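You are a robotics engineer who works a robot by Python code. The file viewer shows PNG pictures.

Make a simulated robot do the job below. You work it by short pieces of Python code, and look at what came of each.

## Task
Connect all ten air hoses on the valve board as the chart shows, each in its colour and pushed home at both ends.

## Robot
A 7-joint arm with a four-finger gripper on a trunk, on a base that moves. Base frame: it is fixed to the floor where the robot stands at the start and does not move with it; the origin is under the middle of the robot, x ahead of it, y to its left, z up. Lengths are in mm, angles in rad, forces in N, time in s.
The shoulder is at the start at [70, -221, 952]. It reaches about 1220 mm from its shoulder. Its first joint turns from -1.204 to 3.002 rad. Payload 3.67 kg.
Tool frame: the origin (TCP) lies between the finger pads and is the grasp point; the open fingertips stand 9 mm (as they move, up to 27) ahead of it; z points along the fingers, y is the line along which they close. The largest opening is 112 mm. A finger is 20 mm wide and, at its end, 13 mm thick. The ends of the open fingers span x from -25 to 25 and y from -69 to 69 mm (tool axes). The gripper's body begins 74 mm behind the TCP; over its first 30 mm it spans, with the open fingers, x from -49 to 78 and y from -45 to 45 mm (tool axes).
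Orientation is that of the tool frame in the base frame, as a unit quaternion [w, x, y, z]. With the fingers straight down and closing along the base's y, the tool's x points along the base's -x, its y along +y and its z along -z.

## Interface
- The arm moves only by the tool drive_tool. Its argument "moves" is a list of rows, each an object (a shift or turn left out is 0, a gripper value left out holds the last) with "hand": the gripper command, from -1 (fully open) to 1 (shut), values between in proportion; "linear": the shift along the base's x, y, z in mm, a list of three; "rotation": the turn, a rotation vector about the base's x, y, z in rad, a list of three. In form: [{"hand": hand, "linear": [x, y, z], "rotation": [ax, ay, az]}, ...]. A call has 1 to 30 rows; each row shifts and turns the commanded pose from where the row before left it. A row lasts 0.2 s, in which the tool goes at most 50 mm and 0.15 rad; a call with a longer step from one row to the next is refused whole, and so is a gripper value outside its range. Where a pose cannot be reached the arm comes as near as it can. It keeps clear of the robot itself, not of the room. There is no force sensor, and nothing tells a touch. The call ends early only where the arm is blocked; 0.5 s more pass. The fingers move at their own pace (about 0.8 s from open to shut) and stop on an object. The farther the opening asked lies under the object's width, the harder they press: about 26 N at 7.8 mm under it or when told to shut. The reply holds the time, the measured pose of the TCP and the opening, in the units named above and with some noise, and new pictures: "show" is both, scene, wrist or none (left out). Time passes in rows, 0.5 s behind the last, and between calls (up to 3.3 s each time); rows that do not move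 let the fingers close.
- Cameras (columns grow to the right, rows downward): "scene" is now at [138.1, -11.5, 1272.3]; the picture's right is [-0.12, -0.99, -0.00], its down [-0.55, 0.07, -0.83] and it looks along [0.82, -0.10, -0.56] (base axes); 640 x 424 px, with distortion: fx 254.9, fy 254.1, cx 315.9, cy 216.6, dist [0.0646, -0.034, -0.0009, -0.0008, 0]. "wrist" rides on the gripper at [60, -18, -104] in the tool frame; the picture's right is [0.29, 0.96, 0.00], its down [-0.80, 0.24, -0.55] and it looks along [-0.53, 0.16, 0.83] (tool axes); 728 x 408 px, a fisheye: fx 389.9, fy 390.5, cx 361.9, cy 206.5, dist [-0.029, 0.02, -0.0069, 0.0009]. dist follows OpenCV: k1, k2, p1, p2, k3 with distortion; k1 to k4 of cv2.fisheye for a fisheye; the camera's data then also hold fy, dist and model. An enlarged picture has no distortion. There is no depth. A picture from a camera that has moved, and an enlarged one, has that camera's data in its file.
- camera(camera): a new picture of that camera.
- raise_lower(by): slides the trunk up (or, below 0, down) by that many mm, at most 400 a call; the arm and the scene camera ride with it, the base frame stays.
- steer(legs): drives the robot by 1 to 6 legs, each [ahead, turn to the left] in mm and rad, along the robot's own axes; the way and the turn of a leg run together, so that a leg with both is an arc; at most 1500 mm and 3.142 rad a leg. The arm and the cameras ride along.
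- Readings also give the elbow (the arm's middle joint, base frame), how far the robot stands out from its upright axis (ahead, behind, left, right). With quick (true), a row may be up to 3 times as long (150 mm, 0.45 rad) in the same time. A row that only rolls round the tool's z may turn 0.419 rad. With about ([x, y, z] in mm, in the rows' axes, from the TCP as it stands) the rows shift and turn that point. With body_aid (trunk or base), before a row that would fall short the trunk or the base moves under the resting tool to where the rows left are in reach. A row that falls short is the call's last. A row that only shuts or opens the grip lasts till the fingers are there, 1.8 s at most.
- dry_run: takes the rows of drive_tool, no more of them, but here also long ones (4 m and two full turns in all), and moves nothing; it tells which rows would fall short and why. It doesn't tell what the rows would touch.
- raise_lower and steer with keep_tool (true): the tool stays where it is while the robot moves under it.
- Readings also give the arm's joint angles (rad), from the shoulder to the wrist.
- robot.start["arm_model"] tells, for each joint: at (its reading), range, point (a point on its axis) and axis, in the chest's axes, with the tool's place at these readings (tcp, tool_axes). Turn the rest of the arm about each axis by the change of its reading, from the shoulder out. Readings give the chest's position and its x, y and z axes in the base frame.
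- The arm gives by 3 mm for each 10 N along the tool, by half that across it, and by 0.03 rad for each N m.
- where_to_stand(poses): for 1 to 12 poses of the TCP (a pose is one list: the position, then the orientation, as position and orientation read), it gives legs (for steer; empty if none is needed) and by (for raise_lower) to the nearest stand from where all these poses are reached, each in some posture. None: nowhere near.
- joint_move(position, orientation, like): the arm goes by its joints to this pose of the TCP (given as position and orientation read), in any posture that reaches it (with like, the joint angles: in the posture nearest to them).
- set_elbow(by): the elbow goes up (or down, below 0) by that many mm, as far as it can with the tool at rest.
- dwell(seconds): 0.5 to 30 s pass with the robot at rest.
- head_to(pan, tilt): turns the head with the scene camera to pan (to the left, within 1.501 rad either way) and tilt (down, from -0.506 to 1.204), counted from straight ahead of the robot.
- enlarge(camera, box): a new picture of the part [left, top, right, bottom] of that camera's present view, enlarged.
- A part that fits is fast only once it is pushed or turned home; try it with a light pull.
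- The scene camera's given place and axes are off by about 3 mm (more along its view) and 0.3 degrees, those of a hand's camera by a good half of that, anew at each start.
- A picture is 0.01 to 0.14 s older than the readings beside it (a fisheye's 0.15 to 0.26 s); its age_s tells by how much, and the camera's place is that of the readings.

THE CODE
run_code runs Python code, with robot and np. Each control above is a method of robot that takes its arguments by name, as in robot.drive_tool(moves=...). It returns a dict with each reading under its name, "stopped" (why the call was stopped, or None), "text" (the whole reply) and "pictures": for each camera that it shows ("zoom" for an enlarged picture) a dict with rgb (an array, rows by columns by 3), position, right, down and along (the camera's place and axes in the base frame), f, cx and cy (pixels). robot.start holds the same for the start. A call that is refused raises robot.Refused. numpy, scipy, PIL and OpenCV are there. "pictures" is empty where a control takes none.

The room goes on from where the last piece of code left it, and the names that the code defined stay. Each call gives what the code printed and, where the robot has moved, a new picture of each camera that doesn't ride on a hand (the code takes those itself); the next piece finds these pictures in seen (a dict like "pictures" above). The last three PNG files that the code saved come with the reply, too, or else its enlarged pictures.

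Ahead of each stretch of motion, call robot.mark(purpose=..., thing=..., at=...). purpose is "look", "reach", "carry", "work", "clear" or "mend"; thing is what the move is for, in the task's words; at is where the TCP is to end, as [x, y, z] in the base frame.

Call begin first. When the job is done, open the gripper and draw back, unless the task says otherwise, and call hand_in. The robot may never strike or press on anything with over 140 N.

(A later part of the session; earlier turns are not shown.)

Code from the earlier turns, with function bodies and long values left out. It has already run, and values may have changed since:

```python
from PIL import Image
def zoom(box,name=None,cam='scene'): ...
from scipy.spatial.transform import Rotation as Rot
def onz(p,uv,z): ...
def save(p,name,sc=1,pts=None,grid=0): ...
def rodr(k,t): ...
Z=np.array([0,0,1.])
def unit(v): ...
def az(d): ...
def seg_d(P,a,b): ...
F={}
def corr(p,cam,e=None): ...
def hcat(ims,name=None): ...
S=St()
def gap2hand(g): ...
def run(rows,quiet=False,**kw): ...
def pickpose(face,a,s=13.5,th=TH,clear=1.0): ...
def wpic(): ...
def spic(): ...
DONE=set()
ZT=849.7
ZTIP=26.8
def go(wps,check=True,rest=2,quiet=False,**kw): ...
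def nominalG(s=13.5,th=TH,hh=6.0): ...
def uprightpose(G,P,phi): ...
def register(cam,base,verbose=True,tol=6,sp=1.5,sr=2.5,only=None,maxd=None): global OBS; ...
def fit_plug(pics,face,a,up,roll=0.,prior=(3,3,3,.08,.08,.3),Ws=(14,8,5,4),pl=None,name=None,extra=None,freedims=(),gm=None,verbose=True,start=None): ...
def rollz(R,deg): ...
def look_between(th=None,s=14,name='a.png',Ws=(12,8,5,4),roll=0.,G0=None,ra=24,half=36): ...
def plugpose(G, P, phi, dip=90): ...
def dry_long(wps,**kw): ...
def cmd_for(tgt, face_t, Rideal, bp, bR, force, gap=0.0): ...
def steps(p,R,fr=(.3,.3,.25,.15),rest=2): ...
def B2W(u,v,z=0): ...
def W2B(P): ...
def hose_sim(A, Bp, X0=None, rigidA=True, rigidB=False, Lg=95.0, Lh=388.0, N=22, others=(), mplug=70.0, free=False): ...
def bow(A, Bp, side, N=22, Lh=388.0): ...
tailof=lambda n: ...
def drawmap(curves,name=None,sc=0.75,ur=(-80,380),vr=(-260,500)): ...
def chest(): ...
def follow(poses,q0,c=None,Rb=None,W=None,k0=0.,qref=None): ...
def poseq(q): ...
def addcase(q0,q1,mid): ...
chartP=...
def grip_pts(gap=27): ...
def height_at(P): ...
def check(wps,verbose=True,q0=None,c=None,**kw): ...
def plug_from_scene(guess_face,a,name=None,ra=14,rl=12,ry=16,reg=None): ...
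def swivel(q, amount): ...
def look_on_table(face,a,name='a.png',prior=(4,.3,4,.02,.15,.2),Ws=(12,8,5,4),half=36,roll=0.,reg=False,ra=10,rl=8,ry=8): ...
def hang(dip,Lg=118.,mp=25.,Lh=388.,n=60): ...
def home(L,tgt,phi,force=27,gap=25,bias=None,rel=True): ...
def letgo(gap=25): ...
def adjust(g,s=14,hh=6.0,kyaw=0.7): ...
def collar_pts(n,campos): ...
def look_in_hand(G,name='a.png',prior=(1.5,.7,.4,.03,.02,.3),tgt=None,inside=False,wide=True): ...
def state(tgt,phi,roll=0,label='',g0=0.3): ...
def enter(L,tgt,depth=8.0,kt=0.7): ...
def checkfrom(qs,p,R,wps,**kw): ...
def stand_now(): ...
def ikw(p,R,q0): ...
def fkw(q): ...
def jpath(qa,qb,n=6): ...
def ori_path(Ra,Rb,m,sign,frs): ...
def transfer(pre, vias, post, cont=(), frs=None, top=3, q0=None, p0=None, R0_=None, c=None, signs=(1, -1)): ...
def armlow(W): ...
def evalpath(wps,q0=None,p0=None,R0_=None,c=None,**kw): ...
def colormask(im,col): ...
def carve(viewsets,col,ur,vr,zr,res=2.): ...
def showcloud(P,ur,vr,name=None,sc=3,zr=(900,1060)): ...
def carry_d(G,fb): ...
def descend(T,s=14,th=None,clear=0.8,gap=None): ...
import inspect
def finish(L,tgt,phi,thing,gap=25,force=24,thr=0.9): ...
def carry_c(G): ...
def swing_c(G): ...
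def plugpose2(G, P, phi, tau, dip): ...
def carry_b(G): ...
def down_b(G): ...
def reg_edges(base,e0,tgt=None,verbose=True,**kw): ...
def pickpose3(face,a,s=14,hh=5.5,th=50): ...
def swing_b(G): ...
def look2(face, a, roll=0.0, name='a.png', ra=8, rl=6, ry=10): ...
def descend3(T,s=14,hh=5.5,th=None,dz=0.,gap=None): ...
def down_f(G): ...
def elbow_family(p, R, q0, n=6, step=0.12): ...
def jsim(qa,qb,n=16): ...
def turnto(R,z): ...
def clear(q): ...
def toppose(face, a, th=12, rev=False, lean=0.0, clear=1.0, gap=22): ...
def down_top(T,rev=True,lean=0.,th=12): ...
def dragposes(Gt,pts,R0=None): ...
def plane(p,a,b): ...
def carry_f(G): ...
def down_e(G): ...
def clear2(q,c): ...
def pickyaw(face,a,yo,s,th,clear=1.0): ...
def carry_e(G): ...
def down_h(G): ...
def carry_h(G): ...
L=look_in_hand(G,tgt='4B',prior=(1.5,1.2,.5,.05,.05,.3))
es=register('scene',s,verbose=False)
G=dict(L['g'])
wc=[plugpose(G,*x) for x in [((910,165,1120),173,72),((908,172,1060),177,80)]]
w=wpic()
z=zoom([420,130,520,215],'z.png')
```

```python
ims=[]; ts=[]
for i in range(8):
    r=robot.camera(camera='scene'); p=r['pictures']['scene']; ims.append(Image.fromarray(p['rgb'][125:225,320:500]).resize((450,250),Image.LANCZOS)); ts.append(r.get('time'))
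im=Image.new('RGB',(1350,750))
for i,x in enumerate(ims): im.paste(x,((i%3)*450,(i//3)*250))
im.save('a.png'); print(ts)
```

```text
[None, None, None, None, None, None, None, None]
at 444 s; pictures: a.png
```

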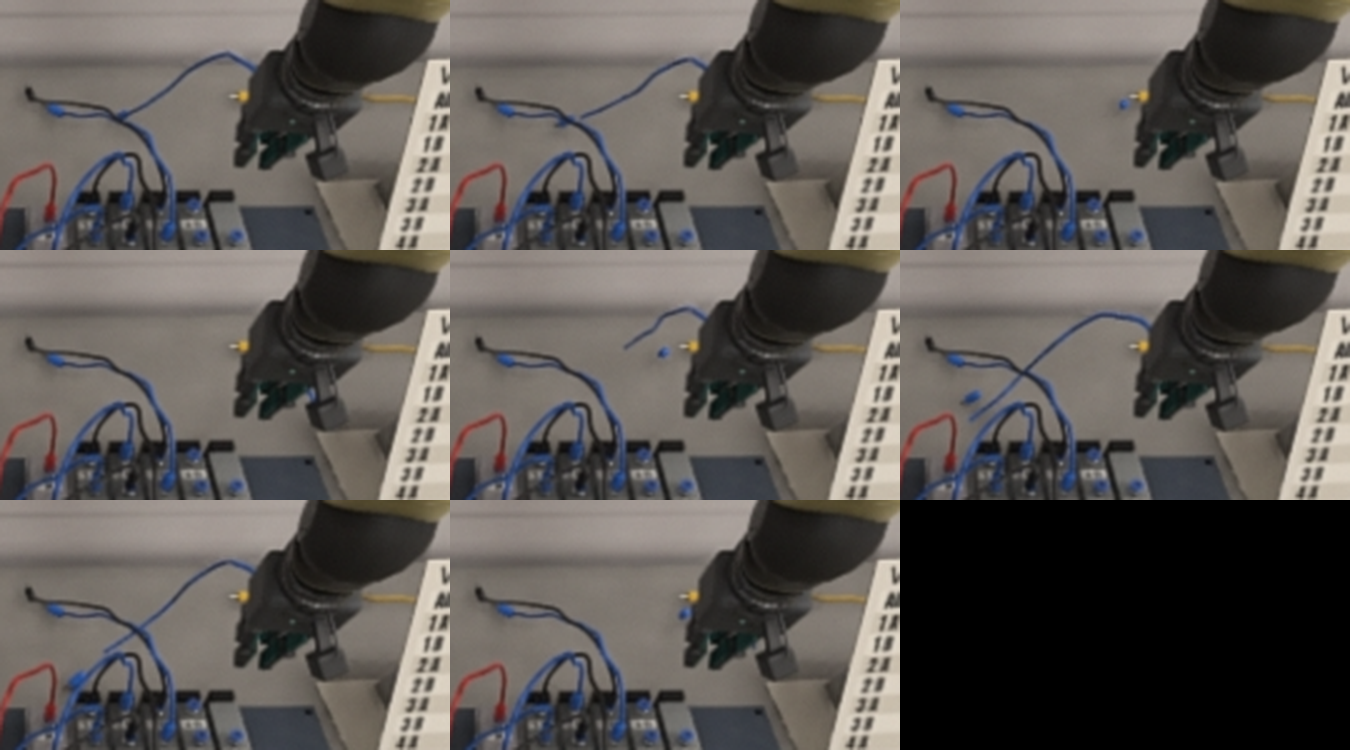

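```python
def watch(n=6,box=(320,125,500,225),name='a.png'):
    im=Image.new('RGB',(1350,250*((n+2)//3)))
    for i in range(n):
        p=spic(); im.paste(Image.fromarray(p['rgb'][box[1]:box[3],box[0]:box[2]]).resize((450,250),Image.LANCZOS),((i%3)*450,(i//3)*250))
    im.save(name)
go([plugpose(G,(908,172,1042),177,75)],v=3,w=0.012,acc=3,rest=2); watch(6)
```

```text
t 450.2 pos [885.3, 173.0, 1078.2] err [ 0.13 -0.43  2.87] [ 0.28 -1.34  3.33] gap 15.4 q [ 2.61  0.04 -0.12  2.3   0.13 -0.01 -0.1 ] elbow [640.4, 196.0, 1735.3] chest z 1305.8
at 453 s; pictures: scene, a.png
```

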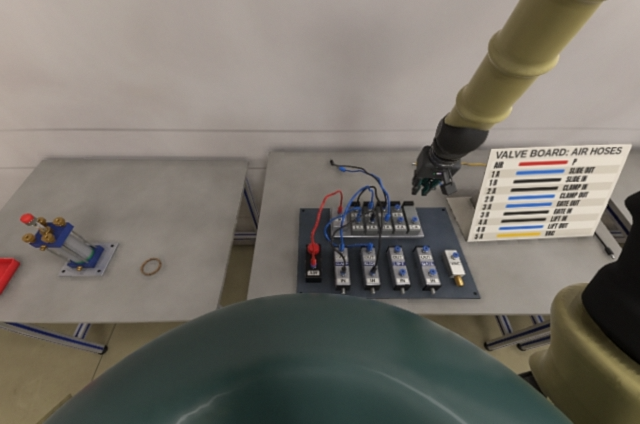

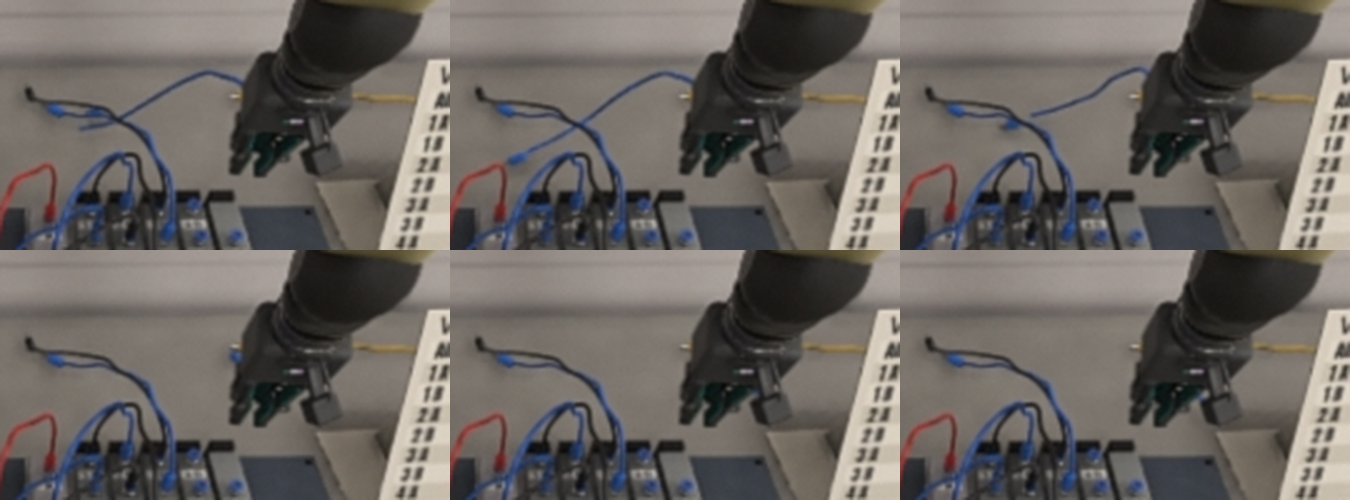

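```python
r=robot.camera(camera='scene'); print({k:v for k,v in r.items() if k!='pictures'}, {k:v for k,v in r['pictures']['scene'].items() if k!='rgb'})
import time
fr=[]; t0=time.time()
for i in range(24):
    p=spic(); fr.append((time.time()-t0,p))
im=Image.new('RGB',(1440,4*200))
for i,(t,p) in enumerate(fr): im.paste(Image.fromarray(p['rgb'][135:215,320:490]).resize((340,160),Image.LANCZOS).crop((0,0,340,160)).resize((240,200)),((i%6)*240,(i//6)*200))
im.save('a.png')
```

```text
{'stopped': None, 'text': 'taken', 'taken': ''} {'position': array([ 373.1,  415.7, 1598.1]), 'right': array([ 0.11, -0.99, -0.  ]), 'down': array([-0.81, -0.09, -0.58]), 'along': array([ 0.58,  0.06, -0.81]), 'f': 254.9, 'cx': 315.9, 'cy': 216.6, 'fy': 254.1, 'dist': array([ 0.06, -0.03, -0.  , -0.  ,  0.  ]), 'model': 'radial', 'age_s': 0.123}
at 454 s; pictures: a.png
```

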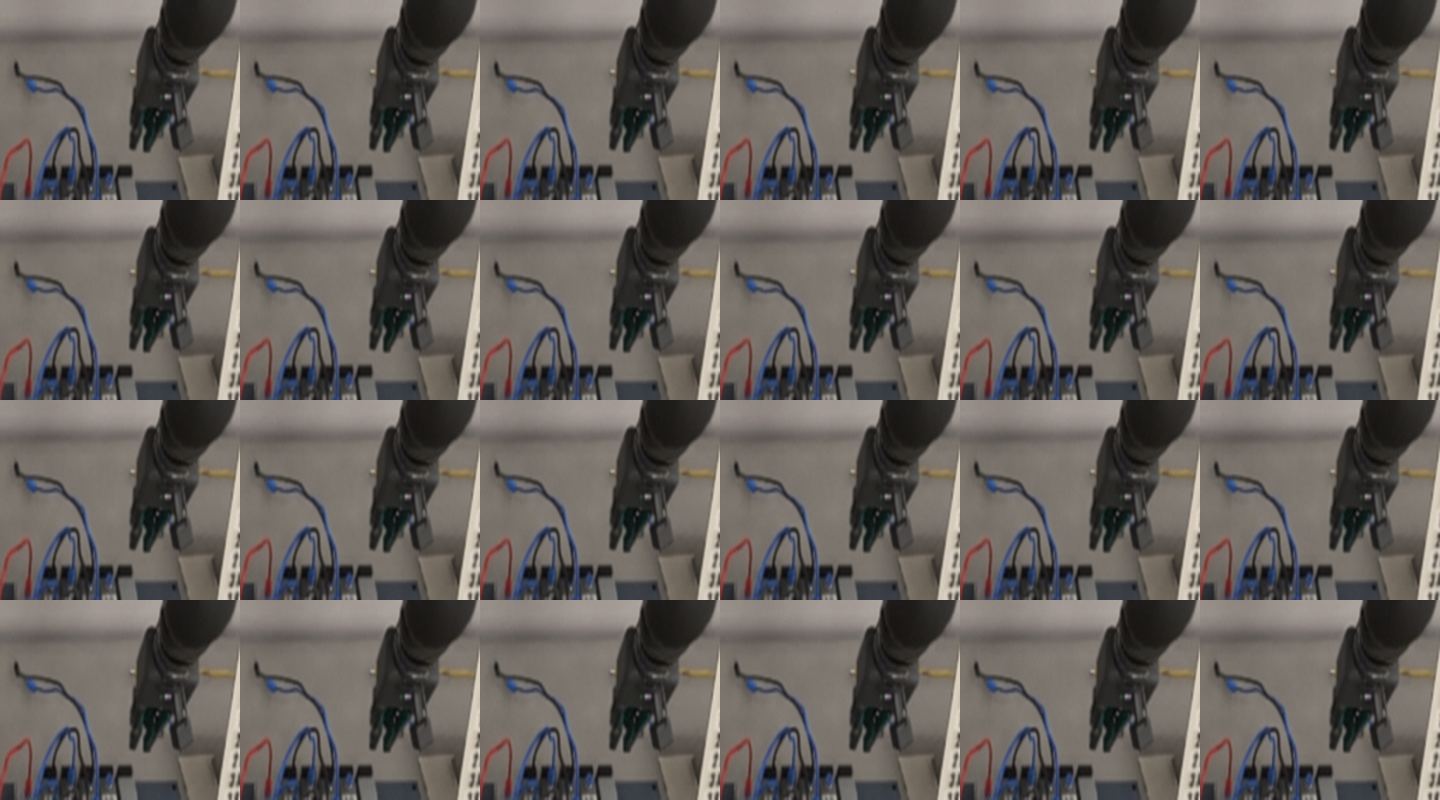

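```python
w=wpic(); save(w,'w.png',1.5); z=zoom([410,150,480,210],'z.png'); cs=corr(z,'s',es)
```

```text
at 454 s; pictures: w.png, z.png
```

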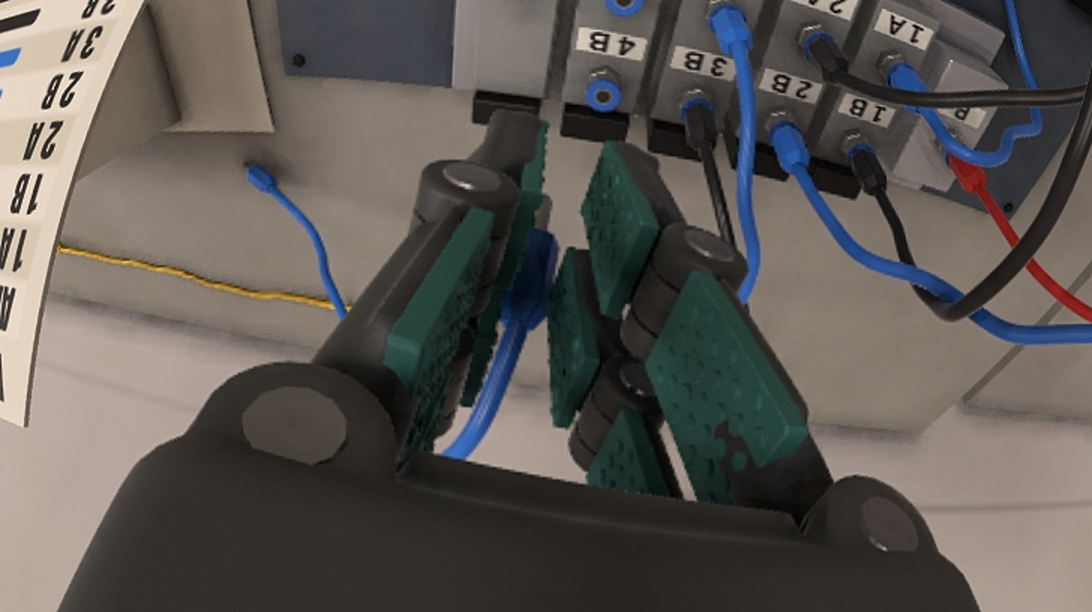

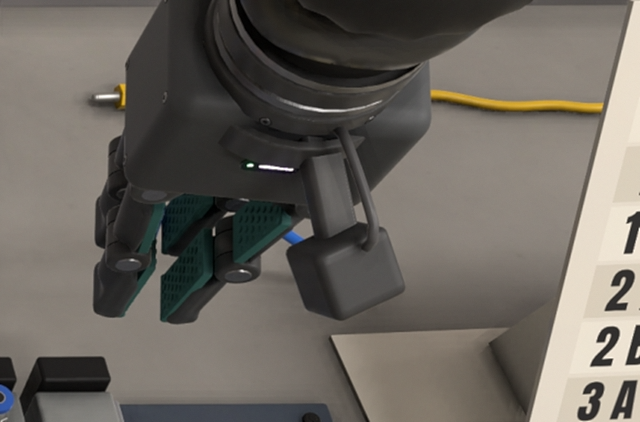

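```python
cw=corr(w,'w',register('wrist',w)); 
for px in ([250/1.5,168/1.5],[274/1.5,189/1.5],[272/1.5,131/1.5]): p_=onz(cw,px,856); print(p_,W2B(p_))
zw=zoom([130,80,250,220],'z.png',cam='wrist')
```

```text
reg wrist 1 ['4B'] e [ 0.72 -0.21  0.35 -0.54 -0.3  -0.06] rms 0.02
[1075.77  -30.    856.  ] [ 352.76 -184.1   856.  ]
[1092.18  -10.63  856.  ] [ 371.28 -166.73  856.  ]
[1037.39   -7.64  856.  ] [ 317.2  -157.49  856.  ]
at 454 s; pictures: z.png
```

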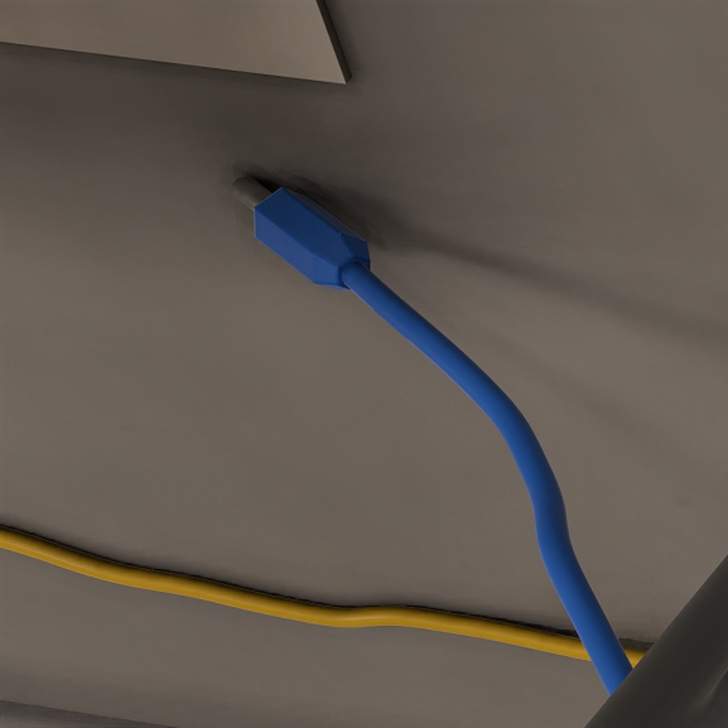

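```python
r=robot.dwell(seconds=5); S.last=r; watch(6); w=wpic(); save(w,'w.png')
```

```text
at 459 s; pictures: scene, a.png, w.png
```

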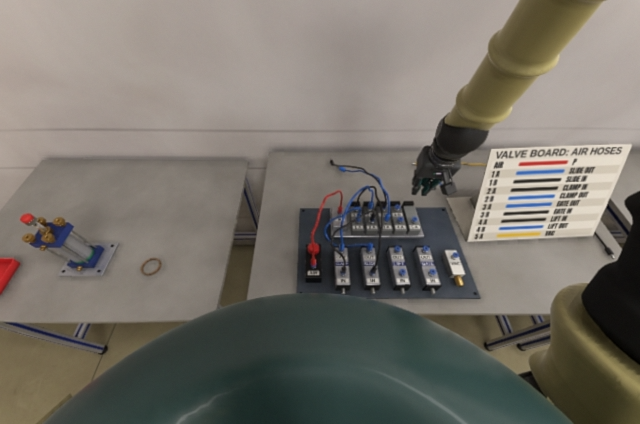

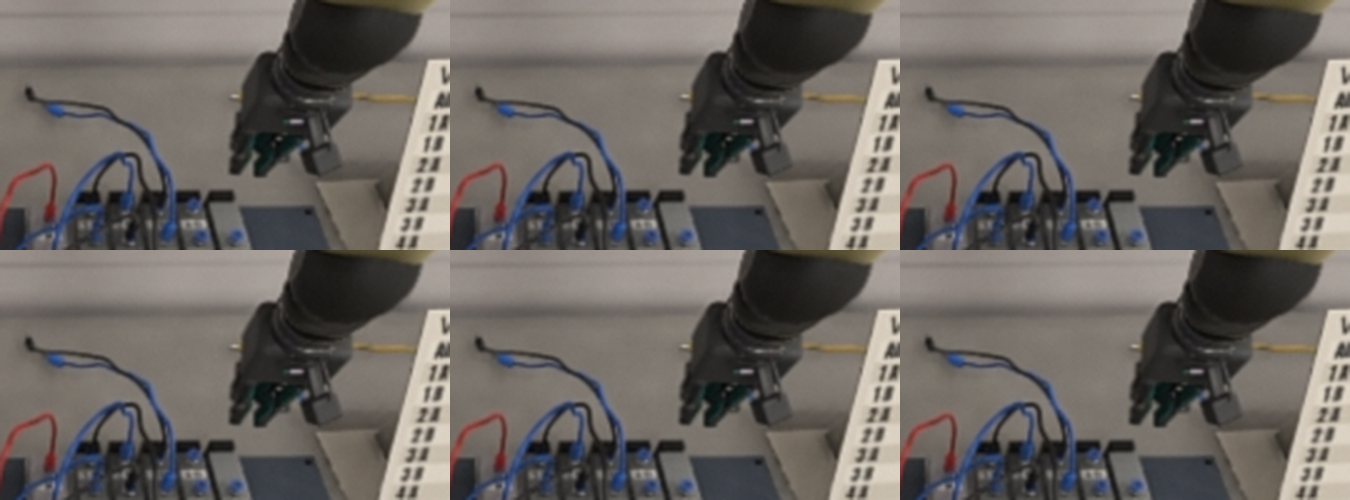

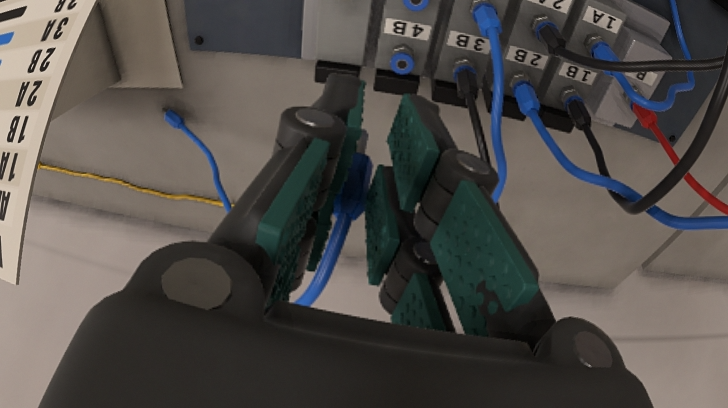

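```python
wc=[plugpose(G,*x) for x in [((915,180,1000),181,81),(F['4B']+[0,-4,42],185,88),(F['4B']+[0,0,24],185.5,90)]]
go(wc,v=12,w=0.04,acc=5)
L=look_in_hand(G,tgt='4B',prior=(1.5,1.2,.5,.05,.05,.3)); z=zoom([320,120,520,240],'z.png')
```

```text
t 461.3 pos [893.4, 191.2, 970.5] err [-0.32 -1.17  0.36] [ 0.14  3.17 -2.86] gap 15.4 q [ 2.35  0.17 -0.04  2.34  0.03  0.56 -0.2 ] elbow [742.6, 141.6, 1638.1] chest z 1305.3
edges ['1A 22/31', '1B 26/31', '2A 21/30', '2B 21/28', '3A 25/30', '3B 21/23', '4A 50/55', '4B 28/35'] e [-0.24  1.32  1.02  1.02 -0.87  0.12]
fit n 88 inl 74 x [ 0.14  0.09 -0.07] [ 1.79 -0.18 -0.04] {} sd [0.32 0.61 0.11] [0.49 0.19]
holes 1 tool-cmd [-0.51  0.12  2.3 ] [ 1.42  3.52 -0.25] | tilt [-1.96 -0.27] th 56.4
tip - hole [-1.41 -0.05 13.87] face above collar 26.06
at 461 s; pictures: scene, a.png, z.png
```

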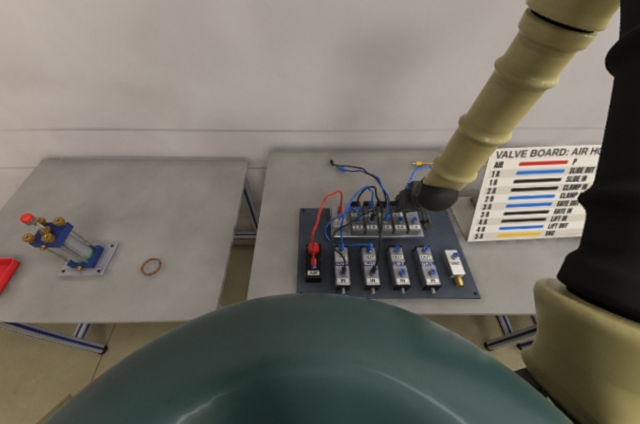

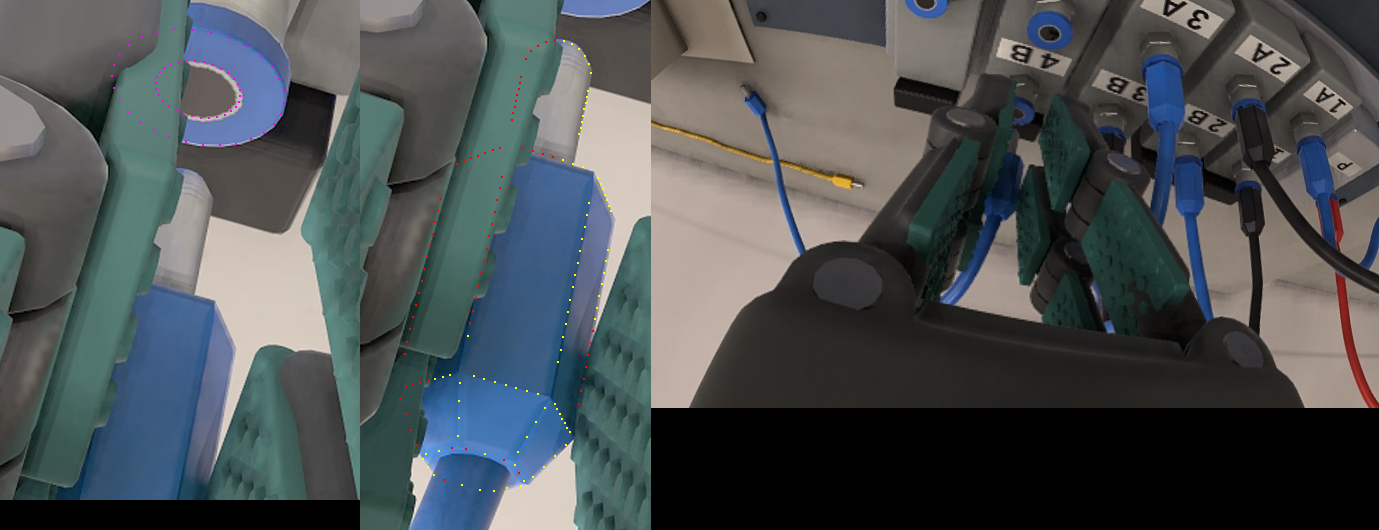

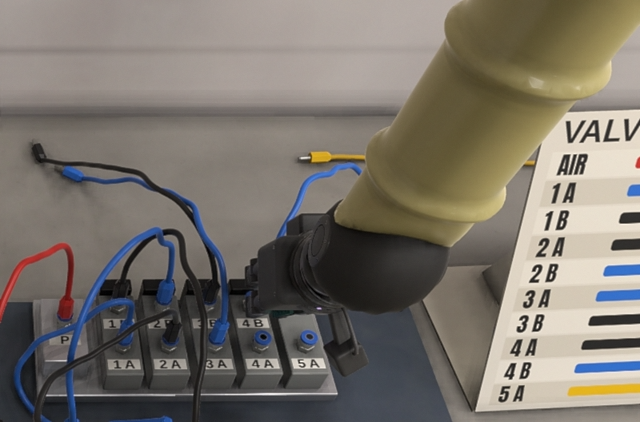

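```python
G=dict(L['g']); robot.mark(purpose='work',thing='blue hose plug into 4B',at=(S.p+[1.4,0,-26]).tolist())
enter(L,'4B'); L=look_in_hand(G,tgt='4B',inside=True)
for sx in(1,-1): c2=L['tp']+L['tR']@[25,sx*7.5,ZTIP]; print(W2B(c2)-W2B(F['4A']))
```

```text
t 462.8 pos [892.9, 193.4, 954.5] err [-1.31  1.11  3.15] [-2.91 -4.51 -5.05] gap 15.4 q [ 2.3   0.17 -0.03  2.34  0.02  0.63 -0.19] elbow [758.0, 140.1, 1620.5] chest z 1305.4
edges ['1A 26/29', '1B 13/18', '2A 23/32', '2B 22/27', '3A 30/31', '4A 47/56', '4B 25/29', '5A 50/58', 'P 7/14'] e [-0.04  0.09  1.18  1.16 -1.26  2.61]
fit n 81 inl 65 x [-0.07 -0.03  0.02] [ 0.05 -0.24 -0.1 ] {} sd [0.27 0.52 0.1 ] [0.61 0.23]
holes 2 tool-cmd [-1.    0.44  3.74] [ 0.17 -5.49 -3.38] | tilt [-0.1  -0.39] th 56.3
tip - hole [-0.13  0.11 -2.41] face above collar 9.79
[12.94  8.17 -1.05]
[12.6  -6.82 -0.81]
at 463 s; pictures: scene, a.png
```

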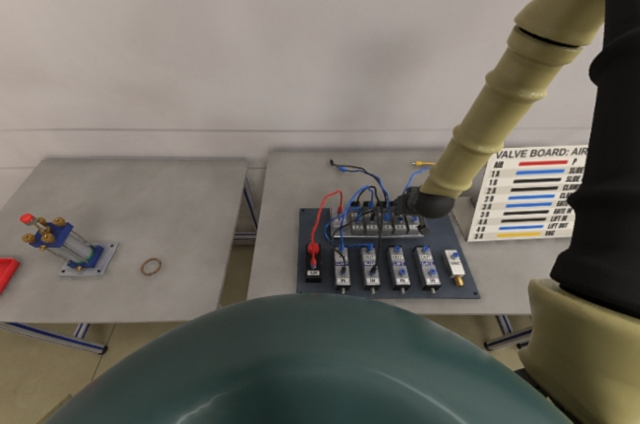

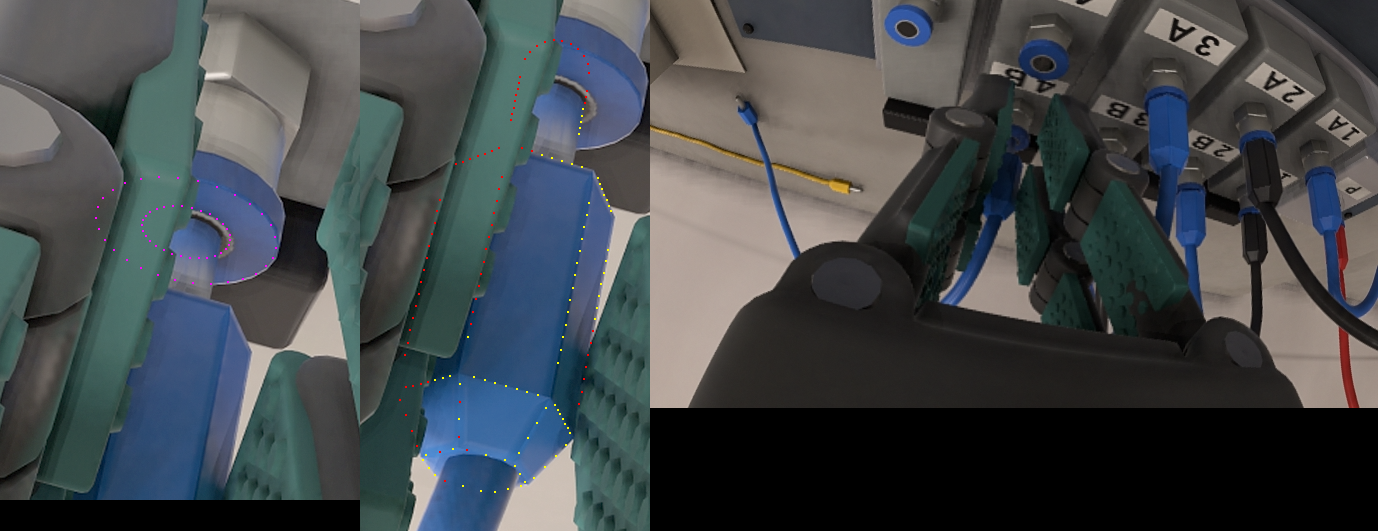

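```python
finish(L,'4B',185.5,'blue hose plug in 4B',gap=23,thr=0.6); zw=zoom([40,50,160,170],'z.png',cam='wrist')
```

```text
t 464.4 pos [894.9, 191.9, 946.6] err [-0.78 -0.49 10.02] [ -1.72 -11.67   1.1 ] gap 15.4 q [ 2.28  0.17 -0.03  2.32  0.02  0.62 -0.2 ] elbow [764.2, 144.6, 1613.6] chest z 1306.2
push gap 1.17 inl 65 tool-cmd [-1.66  0.25 10.1 ] rot [ -2.09 -12.78   2.16] face in tool [-11.48   0.05  37.82]
NOT HOME
at 464 s; pictures: scene, a.png, z.png
```

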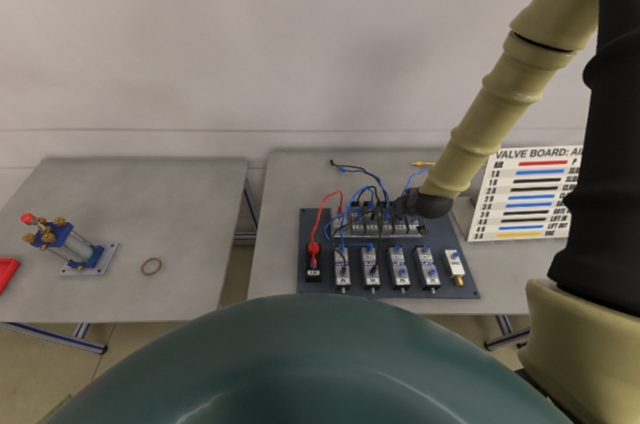

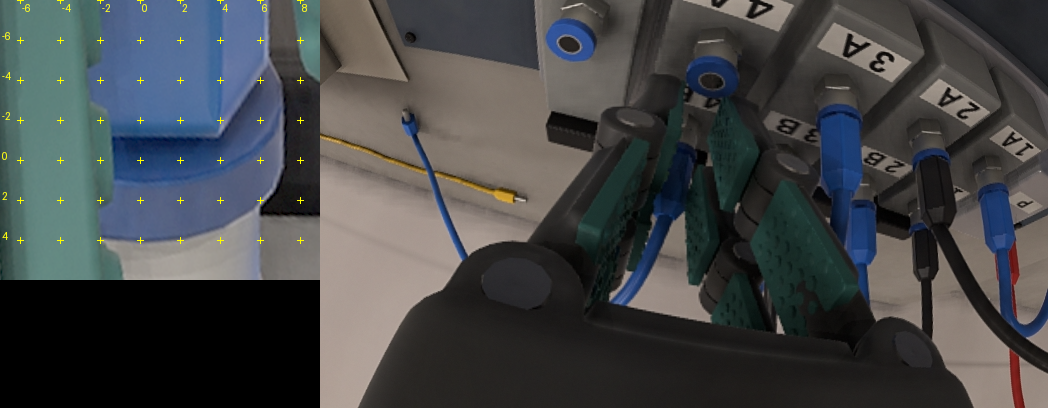

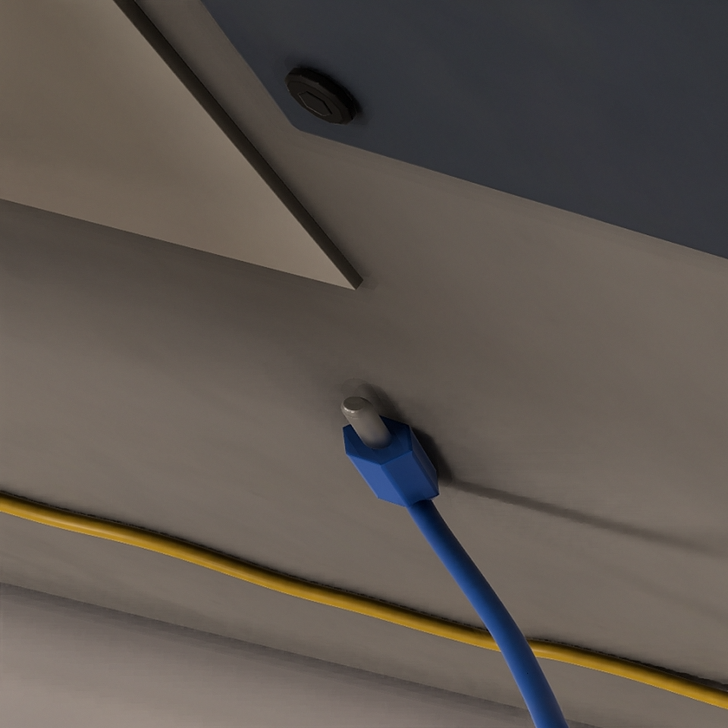

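```python
robot.mark(purpose='mend',thing='blue hose plug in 4B, not quite home',at=(S.p+[3,0,6]).tolist())
tgt,Rid,bp,bR,phi,roll=S.ins; p,R=cmd_for(tgt,S.face_t,Rid,bp,bR,2,gap=1.1)
run(steps(p,R,fr=(.6,.4),rest=0)+[{'hand':gap2hand(21)}])
Gnew=nominalG(15,60,8.5); pn,Rn=uprightpose(Gnew,F['4B']+[0,0,1.1],185.5)
e=np.array([-1.0,0.3,2.6]); go([(pn-e,bR.T@Rn)],v=10,w=0.05,acc=6,rest=1)
g=look_between(G0=Gnew,ra=5)
run([{'hand':1.0},{'hand':1.0}]); G=dict(face=g['face']*[1,0,1],a=unit(g['a']*[1,0,1]),roll=g['roll']); DONE.add('4B'); L=look_in_hand(G,tgt='4B',inside=True); DONE.discard('4B'); print(L['g']['face'])
```

```text
t 465.3 pos [895.0, 192.4, 944.7] err [0.1  0.22 1.68] [ 1.63 -1.66  0.43] gap 21.1 q [ 2.28  0.18 -0.03  2.33  0.01  0.64 -0.19] elbow [764.1, 139.1, 1608.8] chest z 1305.8
t 466.4 pos [897.7, 193.7, 945.8] err [-1.2   1.46  1.72] [-2.77 -2.71  3.43] gap 21.1 q [ 2.29  0.18 -0.03  2.3   0.01  0.54 -0.19] elbow [758.4, 136.4, 1616.6] chest z 1306.0
fit n 136 inl 125 x [ 0.62 -0.84  0.38] [ 1.39 -0.29  1.17] {} sd [0.38 0.6  0.1 ] [0.52 0.2 ]
s 14.8  axis over C1 7.5  y -1.4  th 58.6  yaw -0.3  C2 under face 11.2  C1 z 934.6
t 467.1 pos [898.7, 193.0, 945.0] err [-0.2   0.76  0.92] [-0.32 -2.59  2.01] gap 15.1 q [ 2.29  0.18 -0.03  2.3   0.01  0.54 -0.19] elbow [758.4, 136.4, 1616.6] chest z 1306.0
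edges ['1A 27/33', '1B 23/30', '2A 21/28', '2B 18/25', '3A 27/30', '4A 44/51', '4B 14/14', '5A 45/52', 'P 3/5'] e [-0.38  1.14  1.45 -0.59 -0.8   1.06]
fit n 83 inl 77 x [ 0.19  0.08 -0.1 ] [-0.03 -1.81  0.04] {} sd [0.26 0.45 0.1 ] [0.53 0.28]
holes 2 tool-cmd [-1.38  1.06  1.96] [-0.82 -2.48  1.92] | tilt [-1.13 -1.97] th 58.6
tip - hole [ -0.06   0.09 -11.51] face above collar 0.68
[-10.69  -0.42  35.63]
at 467 s; pictures: scene, a.png
```

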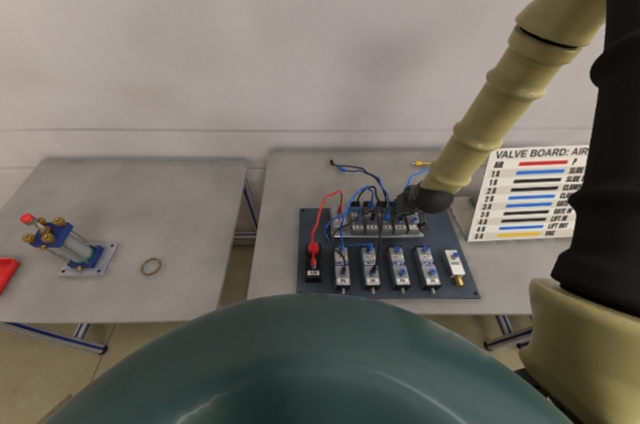

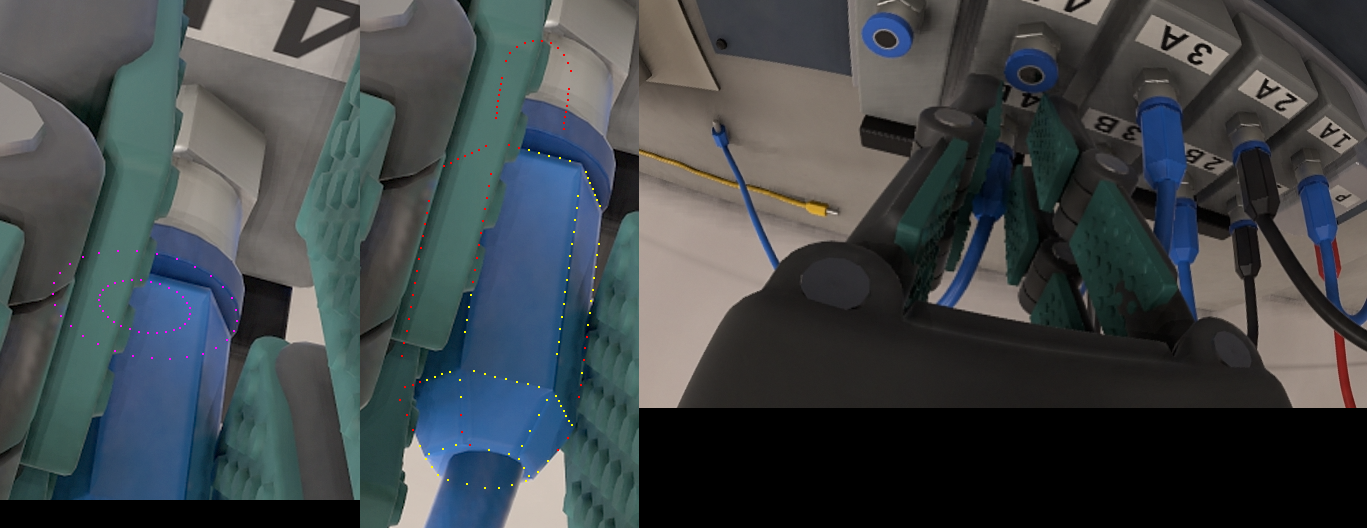

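```python
def repush(L,tgt,phi,thing,force=25,gap=23,shift=(0,0,0),kt=0.4):
    S.face_t=L['g']['face'].copy(); bp=L['tp']-S.p-np.array(shift); bR=L['tR']@S.R.T; k=np.cross(L['ab'],-Z)*kt; Rid=Rot.from_rotvec(k).as_matrix()@L['tR']
    S.ins=(tgt,Rid,bp,bR,phi,L['g']['roll']); p1,R1_=cmd_for(tgt,S.face_t,Rid,bp,bR,force)
    run(steps(p1,R1_,fr=(.4,.35,.25),rest=2)); i1=state(tgt,phi,L['g']['roll'],'push')
    if S.gap<0.6:
        robot.mark(purpose='clear',thing=thing,at=(S.p+[0,0,60]).tolist()); i2=letgo(gap); hcat([i1,i2,Image.fromarray(S.w['rgb'])],'a.png')
    else: print('NOT HOME'); hcat([i1,Image.fromarray(S.w['rgb'])],'a.png')
repush(L,'4B',185.5,'blue hose plug in 4B',kt=0.2,shift=(0,-0.5,0))
```

```text
t 468.2 pos [898.4, 191.3, 944.8] err [-1.84  0.07  8.06] [  0.88 -16.73   1.69] gap 15.1 q [ 2.29  0.19 -0.03  2.3   0.01  0.54 -0.19] elbow [757.9, 133.1, 1614.4] chest z 1307.0
push gap 0.52 inl 66 tool-cmd [-2.54  1.35  8.49] rot [  1.33 -19.55   1.11] face in tool [-10.53  -0.16  34.82]
t 469.3 pos [898.2, 193.5, 943.5] err [-1.24  2.62  1.88] [-0.16  0.44 -0.24] gap 22.7 q [ 2.29  0.19 -0.03  2.3   0.01  0.54 -0.19] elbow [759.4, 131.2, 1616.9] chest z 1306.1
released gap 0.26 inl 118 tool-cmd [-1.46  2.6   2.08] rot [-0.19 -2.81  0.18] face in tool [-10.96  -1.07  33.6 ]
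at 469 s; pictures: scene, a.png
```

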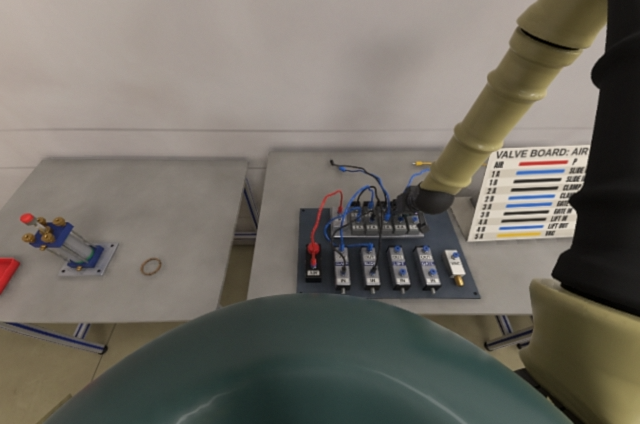

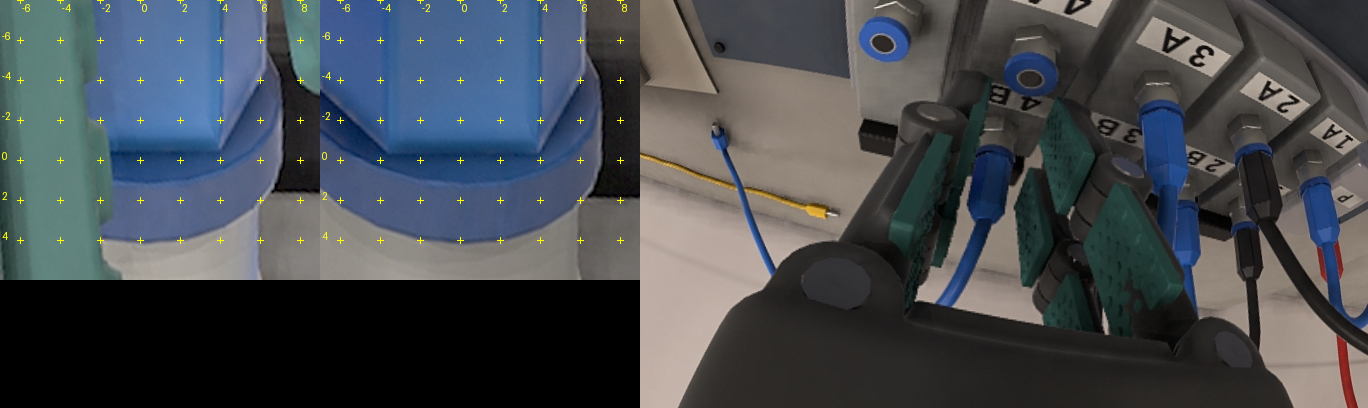

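```python
w=wpic(); e=reg_edges(w,register('wrist',w,verbose=False),'4B'); zw=zoom([48,105,108,165],None,cam='wrist'); cw=corr(zw,'w',e); save(zw,'z.png')
```

```text
edges ['1A 24/28', '1B 24/27', '2A 25/30', '2B 20/25', '3A 25/29', '4A 49/55', '4B 26/26', '5A 46/54', 'P 2/9'] e [-0.92  1.07 -0.6  -0.46 -0.5   1.2 ]
at 469 s; pictures: z.png
```

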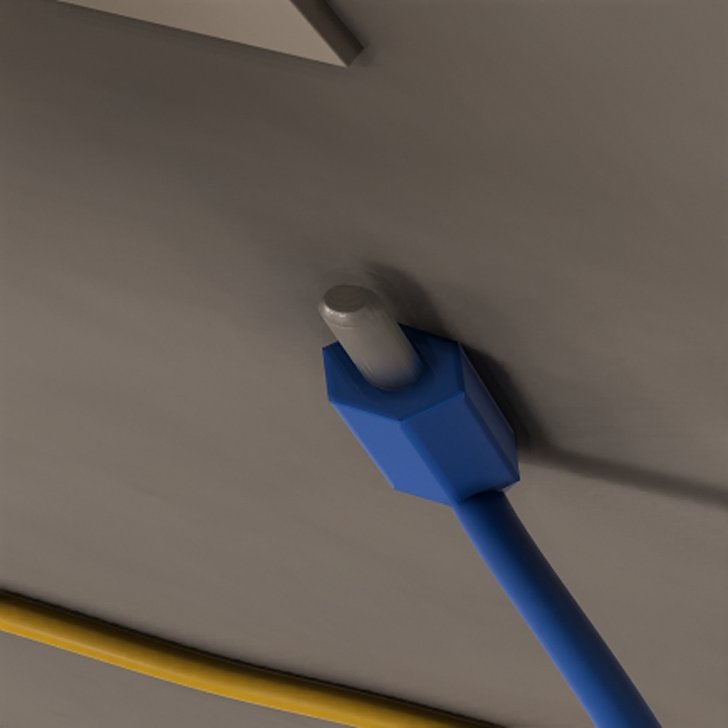

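```python
p1=onz(cw,[345,302],856.2); p2=onz(cw,[395,372],856.2); print(p1,p2,np.linalg.norm(p1-p2)); a_=unit(p1-p2)
gh=fit_plug([cw],p2,a_,Z,0.,name='a.png',prior=(4,.3,4,.02,.15,.2),Ws=(16,10,6,4)); print(gh['face'],W2B(gh['face']),np.degrees(np.arctan2(gh['a'][1],gh['a'][0])))
print(W2B(onz(cw,[348,66],ZT)))
for th in(48,55):
    p_,R_=pickpose(gh['face'],gh['a'],s=14,th=th); print(th,W2B(p_),W2B(p_-R_[:,2]*234), round(seg_d(chartP,p_-R_[:,2]*200,p_+R_[:,2]*27).min()), np.linalg.norm(chartP-(p_+R_@[70,-18,-104]),axis=1).min().round())
    for q_ in elbow_family(p_,R_,[1.7,0,-.4,1.1,0,-1.6,-.5],5,0.25): print(q_.round(2),clear(q_))
```

```text
[1086.45  -24.87  856.2 ] [1100.95  -25.32  856.2 ] 14.509952871642854
fit n 144 inl 119 x [ 0.8   0.07 -0.14] [ 0.15  1.73 -0.08] {} sd [0.6  0.27 0.33] [0.31 0.32]
[1100.16  -25.14  856.3 ] [ 377.55 -182.07  856.3 ] 176.47454612751545
[ 325.31 -162.36  849.7 ]
48 [ 394.47 -185.08  887.21] [ 565.67 -215.58 1043.79] 191 163.0
[ 1.4   0.29 -0.36  0.25  0.25 -2.   -0.24] (-2, [840, 81, 1188])
[ 1.41  0.32 -0.11  0.25  0.02 -1.99 -0.2 ] (-5, [839, 75, 1189])
[ 1.4   0.35  0.14  0.24 -0.22 -2.   -0.17] (-9, [837, 69, 1189])
[ 1.4   0.37  0.39  0.25 -0.45 -2.01 -0.13] (-12, [836, 63, 1189])
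[ 1.4   0.38  0.46  0.26 -0.52 -2.01 -0.12] (-14, [835, 60, 1190])
55 [ 398.83 -185.86  886.55] [ 587.54 -219.48 1020.77] 192 182.0
[ 1.44  0.31 -0.13  0.33  0.   -2.01 -0.21] (1, [843, 80, 1204])
[ 1.44  0.31 -0.13  0.33  0.   -2.01 -0.21] (1, [843, 80, 1204])
[ 1.44  0.31 -0.13  0.33  0.   -2.01 -0.21] (1, [843, 80, 1204])
[ 1.44  0.31 -0.13  0.33  0.   -2.01 -0.21] (1, [843, 80, 1204])
[ 1.44  0.31 -0.13  0.33  0.   -2.01 -0.21] (1, [843, 80, 1204])
at 469 s; pictures: a.png
```

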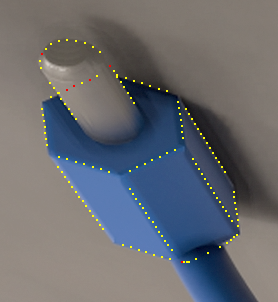

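```python
src=inspect.getsource(evalpath).replace("low=min(low,armlow(W))","low=min(low,armlow(W)); cl=min(cl,np.linalg.norm(chartP-(p+R@np.array([68,-18,-100.])),axis=1).min()-28)"); exec(src)
fK,aK=gh['face'],gh['a']; TH1=3; TH=53; Gn=nominalG(14,TH,5.5)
pp,Rp=toppose(fK,aK,th=TH1,rev=False); f2=np.array([1160,-8,856.2]); a2=az(312)
turn=[toppose(P_,az(A),th=TH1,rev=False,clear=c) for P_,A,c in(((1120,-32,0),220,7),((1145,-25,0),268,7),(f2,312,1))]
p2,R2=pickpose(f2,a2,s=14,th=TH); pit=[pickpose(f2,a2,s=14,th=28,clear=6),(p2,R2)]
def swing_h(G):
    return [plugpose(G,*x) for x in [(f2+[-5,8,45],312,8),((1105,150,1000),305,45),((1000,215,1090),295,72),((860,200,1070),282,86),((785,203,990),277,90),(F['LIFT OUT']+[0,0,24],276.5,90)]]
task=[(pp,Rp)]+turn+pit+swing_h(Gn)
Rv=rodr(az(186.5+90),-np.radians(10))@S.R
pre=[(S.p+[-6,3,45],S.R),(S.p+[-12,3,105],Rv)]
wps=transfer(pre,[(950,120,1130),(1085,20,1100)],[(pp+[0,5,120],Rp),(pp+[0,0,45],Rp)],cont=[task],top=6)
cost,qs,info=evalpath(wps+task); print(qs[::3].round(2),qs[-1].round(2))
```

```text
376 -1 [-0.21 -0.55 -0.81] [ 2.06  0.27 -0.26  1.42  0.16 -0.69 -0.32] {'rows': 18, 'miss': 0.1, 'chart': -11, 'low': 151, 'mar': 0.01, 'dq': 0.25, 'elbow': [814, 91, 1510]} [{'rows': 41, 'miss': 60.0, 'chart': 18, 'low': -7, 'mar': 0.0, 'dq': 0.25, 'elbow': [626, -193, 1521]}]
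377 1 [-0.03 -0.27 -0.96] [ 2.07  0.29 -0.24  1.42  0.1  -0.68 -0.28] {'rows': 15, 'miss': 0.1, 'chart': -13, 'low': 151, 'mar': 0.17, 'dq': 0.26, 'elbow': [811, 81, 1511]} [{'rows': 41, 'miss': 66.5, 'chart': 18, 'low': -8, 'mar': 0.0, 'dq': 0.27, 'elbow': [622, -199, 1516]}]
380 1 [ 0.3  -0.26 -0.92] [ 2.07  0.29 -0.24  1.42  0.11 -0.68 -0.29] {'rows': 15, 'miss': 0.1, 'chart': -18, 'low': 151, 'mar': 0.17, 'dq': 0.25, 'elbow': [811, 82, 1511]} [{'rows': 41, 'miss': 66.1, 'chart': 18, 'low': -8, 'mar': 0.0, 'dq': 0.27, 'elbow': [622, -199, 1516]}]
405 1 [-0.2   0.02 -0.98] [ 2.07  0.32 -0.2   1.42  0.03 -0.68 -0.23] {'rows': 15, 'miss': 0.1, 'chart': -10, 'low': 151, 'mar': 0.17, 'dq': 0.28, 'elbow': [808, 68, 1512]} [{'rows': 41, 'miss': 76.2, 'chart': 17, 'low': -9, 'mar': 0.0, 'dq': 0.29, 'elbow': [616, -207, 1508]}]
410 1 [-0.55  0.02 -0.83] [ 2.07  0.32 -0.2   1.42  0.02 -0.68 -0.23] {'rows': 18, 'miss': 0.1, 'chart': -8, 'low': 151, 'mar': 0.17, 'dq': 0.26, 'elbow': [807, 67, 1512]} [{'rows': 41, 'miss': 77.0, 'chart': 17, 'low': -9, 'mar': 0.0, 'dq': 0.29, 'elbow': [616, -207, 1508]}]
413 1 None [ 2.07  0.32 -0.2   1.42  0.02 -0.68 -0.23] {'rows': 15, 'miss': 0.1, 'chart': -16, 'low': 151, 'mar': 0.17, 'dq': 0.25, 'elbow': [807, 67, 1512]} [{'rows': 41, 'miss': 77.0, 'chart': 17, 'low': -9, 'mar': 0.0, 'dq': 0.29, 'elbow': [616, -207, 1508]}]
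[[ 2.32  0.19 -0.04  2.31  0.01  0.52 -0.19]
 [ 2.55  0.   -0.1   2.27  0.1   0.   -0.16]
 [ 2.48 -0.34 -0.3   2.04  0.1  -0.51 -0.05]
 [ 2.24 -0.32 -0.5   1.68 -0.01 -0.89 -0.02]
 [ 2.16 -0.02 -0.44  1.46  0.06 -0.89 -0.15]
 [ 2.12  0.25 -0.28  1.44  0.15 -0.72 -0.31]
 [ 1.99  0.3  -0.22  1.37  0.1  -0.65 -0.44]
 [ 1.99  0.35 -0.15  1.34 -0.06 -0.67 -0.76]
 [ 1.98  0.39 -0.07  1.3  -0.22 -0.68 -1.09]
 [ 1.97  0.44  0.01  1.27 -0.36 -0.69 -1.43]
 [ 1.95  0.48  0.1   1.25 -0.5  -0.7  -1.78]
 [ 1.94  0.51  0.17  1.25 -0.63 -0.68 -2.09]
 [ 1.99  0.12 -0.25  1.49 -0.77 -0.21 -1.65]
 [ 1.62 -0.4  -0.93  1.63 -0.39  0.16 -1.31]
 [ 2.15 -0.05 -0.27  1.66 -0.69 -0.23 -1.56]
 [ 2.3   0.28  0.09  1.63 -0.53 -0.67 -1.8 ]
 [ 2.43  0.51  0.21  1.76 -0.33 -0.84 -1.81]
 [ 2.58  0.74  0.1   2.06 -0.26 -0.69 -1.76]
 [ 2.52  0.89 -0.02  2.25 -0.3  -0.43 -1.8 ]] [ 2.41  0.91  0.01  2.25 -0.32 -0.35 -1.83]
at 469 s; pictures: none, as the robot has not moved
```

```python
TH1=16; pp,Rp=toppose(fK,aK,th=TH1,rev=False)
def mk(f2,A2):
    f2=np.array([*f2,856.2]); a2=az(A2)
    turn=[toppose(fK+(f2-fK)*k+o,az(176+(A2-176)*j),th=TH1,rev=False,clear=c) for k,j,o,c in((.25,.33,[12,-10,0],7),(.65,.66,[12,-8,0],7),(1,1,0,1))]
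    pit=[pickpose(f2,a2,s=14,th=34,clear=6),pickpose(f2,a2,s=14,th=TH)]
    sw=[plugpose(Gn,*x) for x in [(f2+[-5,5,45],A2,8),((1120,175,1000),A2-12,45),((1000,215,1090),300,72),((860,200,1070),282,86),((785,203,990),277,90),(F['LIFT OUT']+[0,0,24],276.5,90)]]
    return turn,pit,sw
w_=transfer(pre,[(1010,170,1130),(1135,60,1070)],[(pp+[22,8,90],Rp),(pp+[8,0,45],Rp)],cont=[[(pp,Rp)]],top=3)
for f2,A2 in(((1160,-8),312),((1170,15),325),((1205,160),345),((1210,195),360)):
    turn,pit,sw=mk(f2,A2); full=w_+[(pp,Rp)]+turn+pit+sw; cost,qs,info=evalpath(full); print(f2,A2,info,qs[-1].round(2),dry_long(full)[2][:150])
```

```text
30 1 [-0.13 -0.26 -0.96] [ 1.96  0.26 -0.25  1.19  0.1  -1.04 -0.25] {'rows': 16, 'miss': 0.1, 'chart': 44, 'low': 150, 'mar': 0.17, 'dq': 0.25, 'elbow': [833, 96, 1462]} [{'rows': 3, 'miss': 0.1, 'chart': 47, 'low': 165, 'mar': 0.67, 'dq': 0.03, 'elbow': [840, 94, 1434]}]
30 1 [-0.3   0.03 -0.95] [ 1.97  0.3  -0.2   1.19  0.03 -1.03 -0.21] {'rows': 16, 'miss': 0.1, 'chart': 45, 'low': 151, 'mar': 0.17, 'dq': 0.28, 'elbow': [829, 81, 1464]} [{'rows': 3, 'miss': 0.1, 'chart': 46, 'low': 165, 'mar': 0.7, 'dq': 0.03, 'elbow': [837, 79, 1435]}]
31 1 [-0.13  0.31 -0.94] [ 1.97  0.33 -0.15  1.19 -0.05 -1.03 -0.17] {'rows': 16, 'miss': 0.1, 'chart': 44, 'low': 150, 'mar': 0.17, 'dq': 0.25, 'elbow': [825, 66, 1464]} [{'rows': 3, 'miss': 0.1, 'chart': 45, 'low': 172, 'mar': 0.73, 'dq': 0.03, 'elbow': [833, 64, 1436]}]
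(1160, -8) 312 {'rows': 53, 'miss': 63.4, 'chart': 44, 'low': -7, 'mar': 0.0, 'dq': 0.26, 'elbow': [625, -194, 1520]} [ 2.41  0.91  0.01  2.25 -0.33 -0.35 -1.82] every row is in reach
(1170, 15) 325 {'rows': 55, 'miss': 40.2, 'chart': 44, 'low': 9, 'mar': 0.0, 'dq': 0.27, 'elbow': [630, -187, 1526]} [ 2.41  0.89 -0.    2.25 -0.26 -0.34 -1.88] every row is in reach
(1205, 160) 345 {'rows': 58, 'miss': 62.6, 'chart': 44, 'low': 8, 'mar': 0.0, 'dq': 0.33, 'elbow': [638, -175, 1536]} [ 2.41  0.86 -0.02  2.25 -0.14 -0.33 -1.99] every row is in reach
(1210, 195) 360 {'rows': 62, 'miss': 0.1, 'chart': 44, 'low': 20, 'mar': 0.02, 'dq': 0.35, 'elbow': [623, -197, 1517]} [ 2.41  0.92  0.01  2.25 -0.36 -0.35 -1.79] every row is in reach
at 469 s; pictures: scene
```

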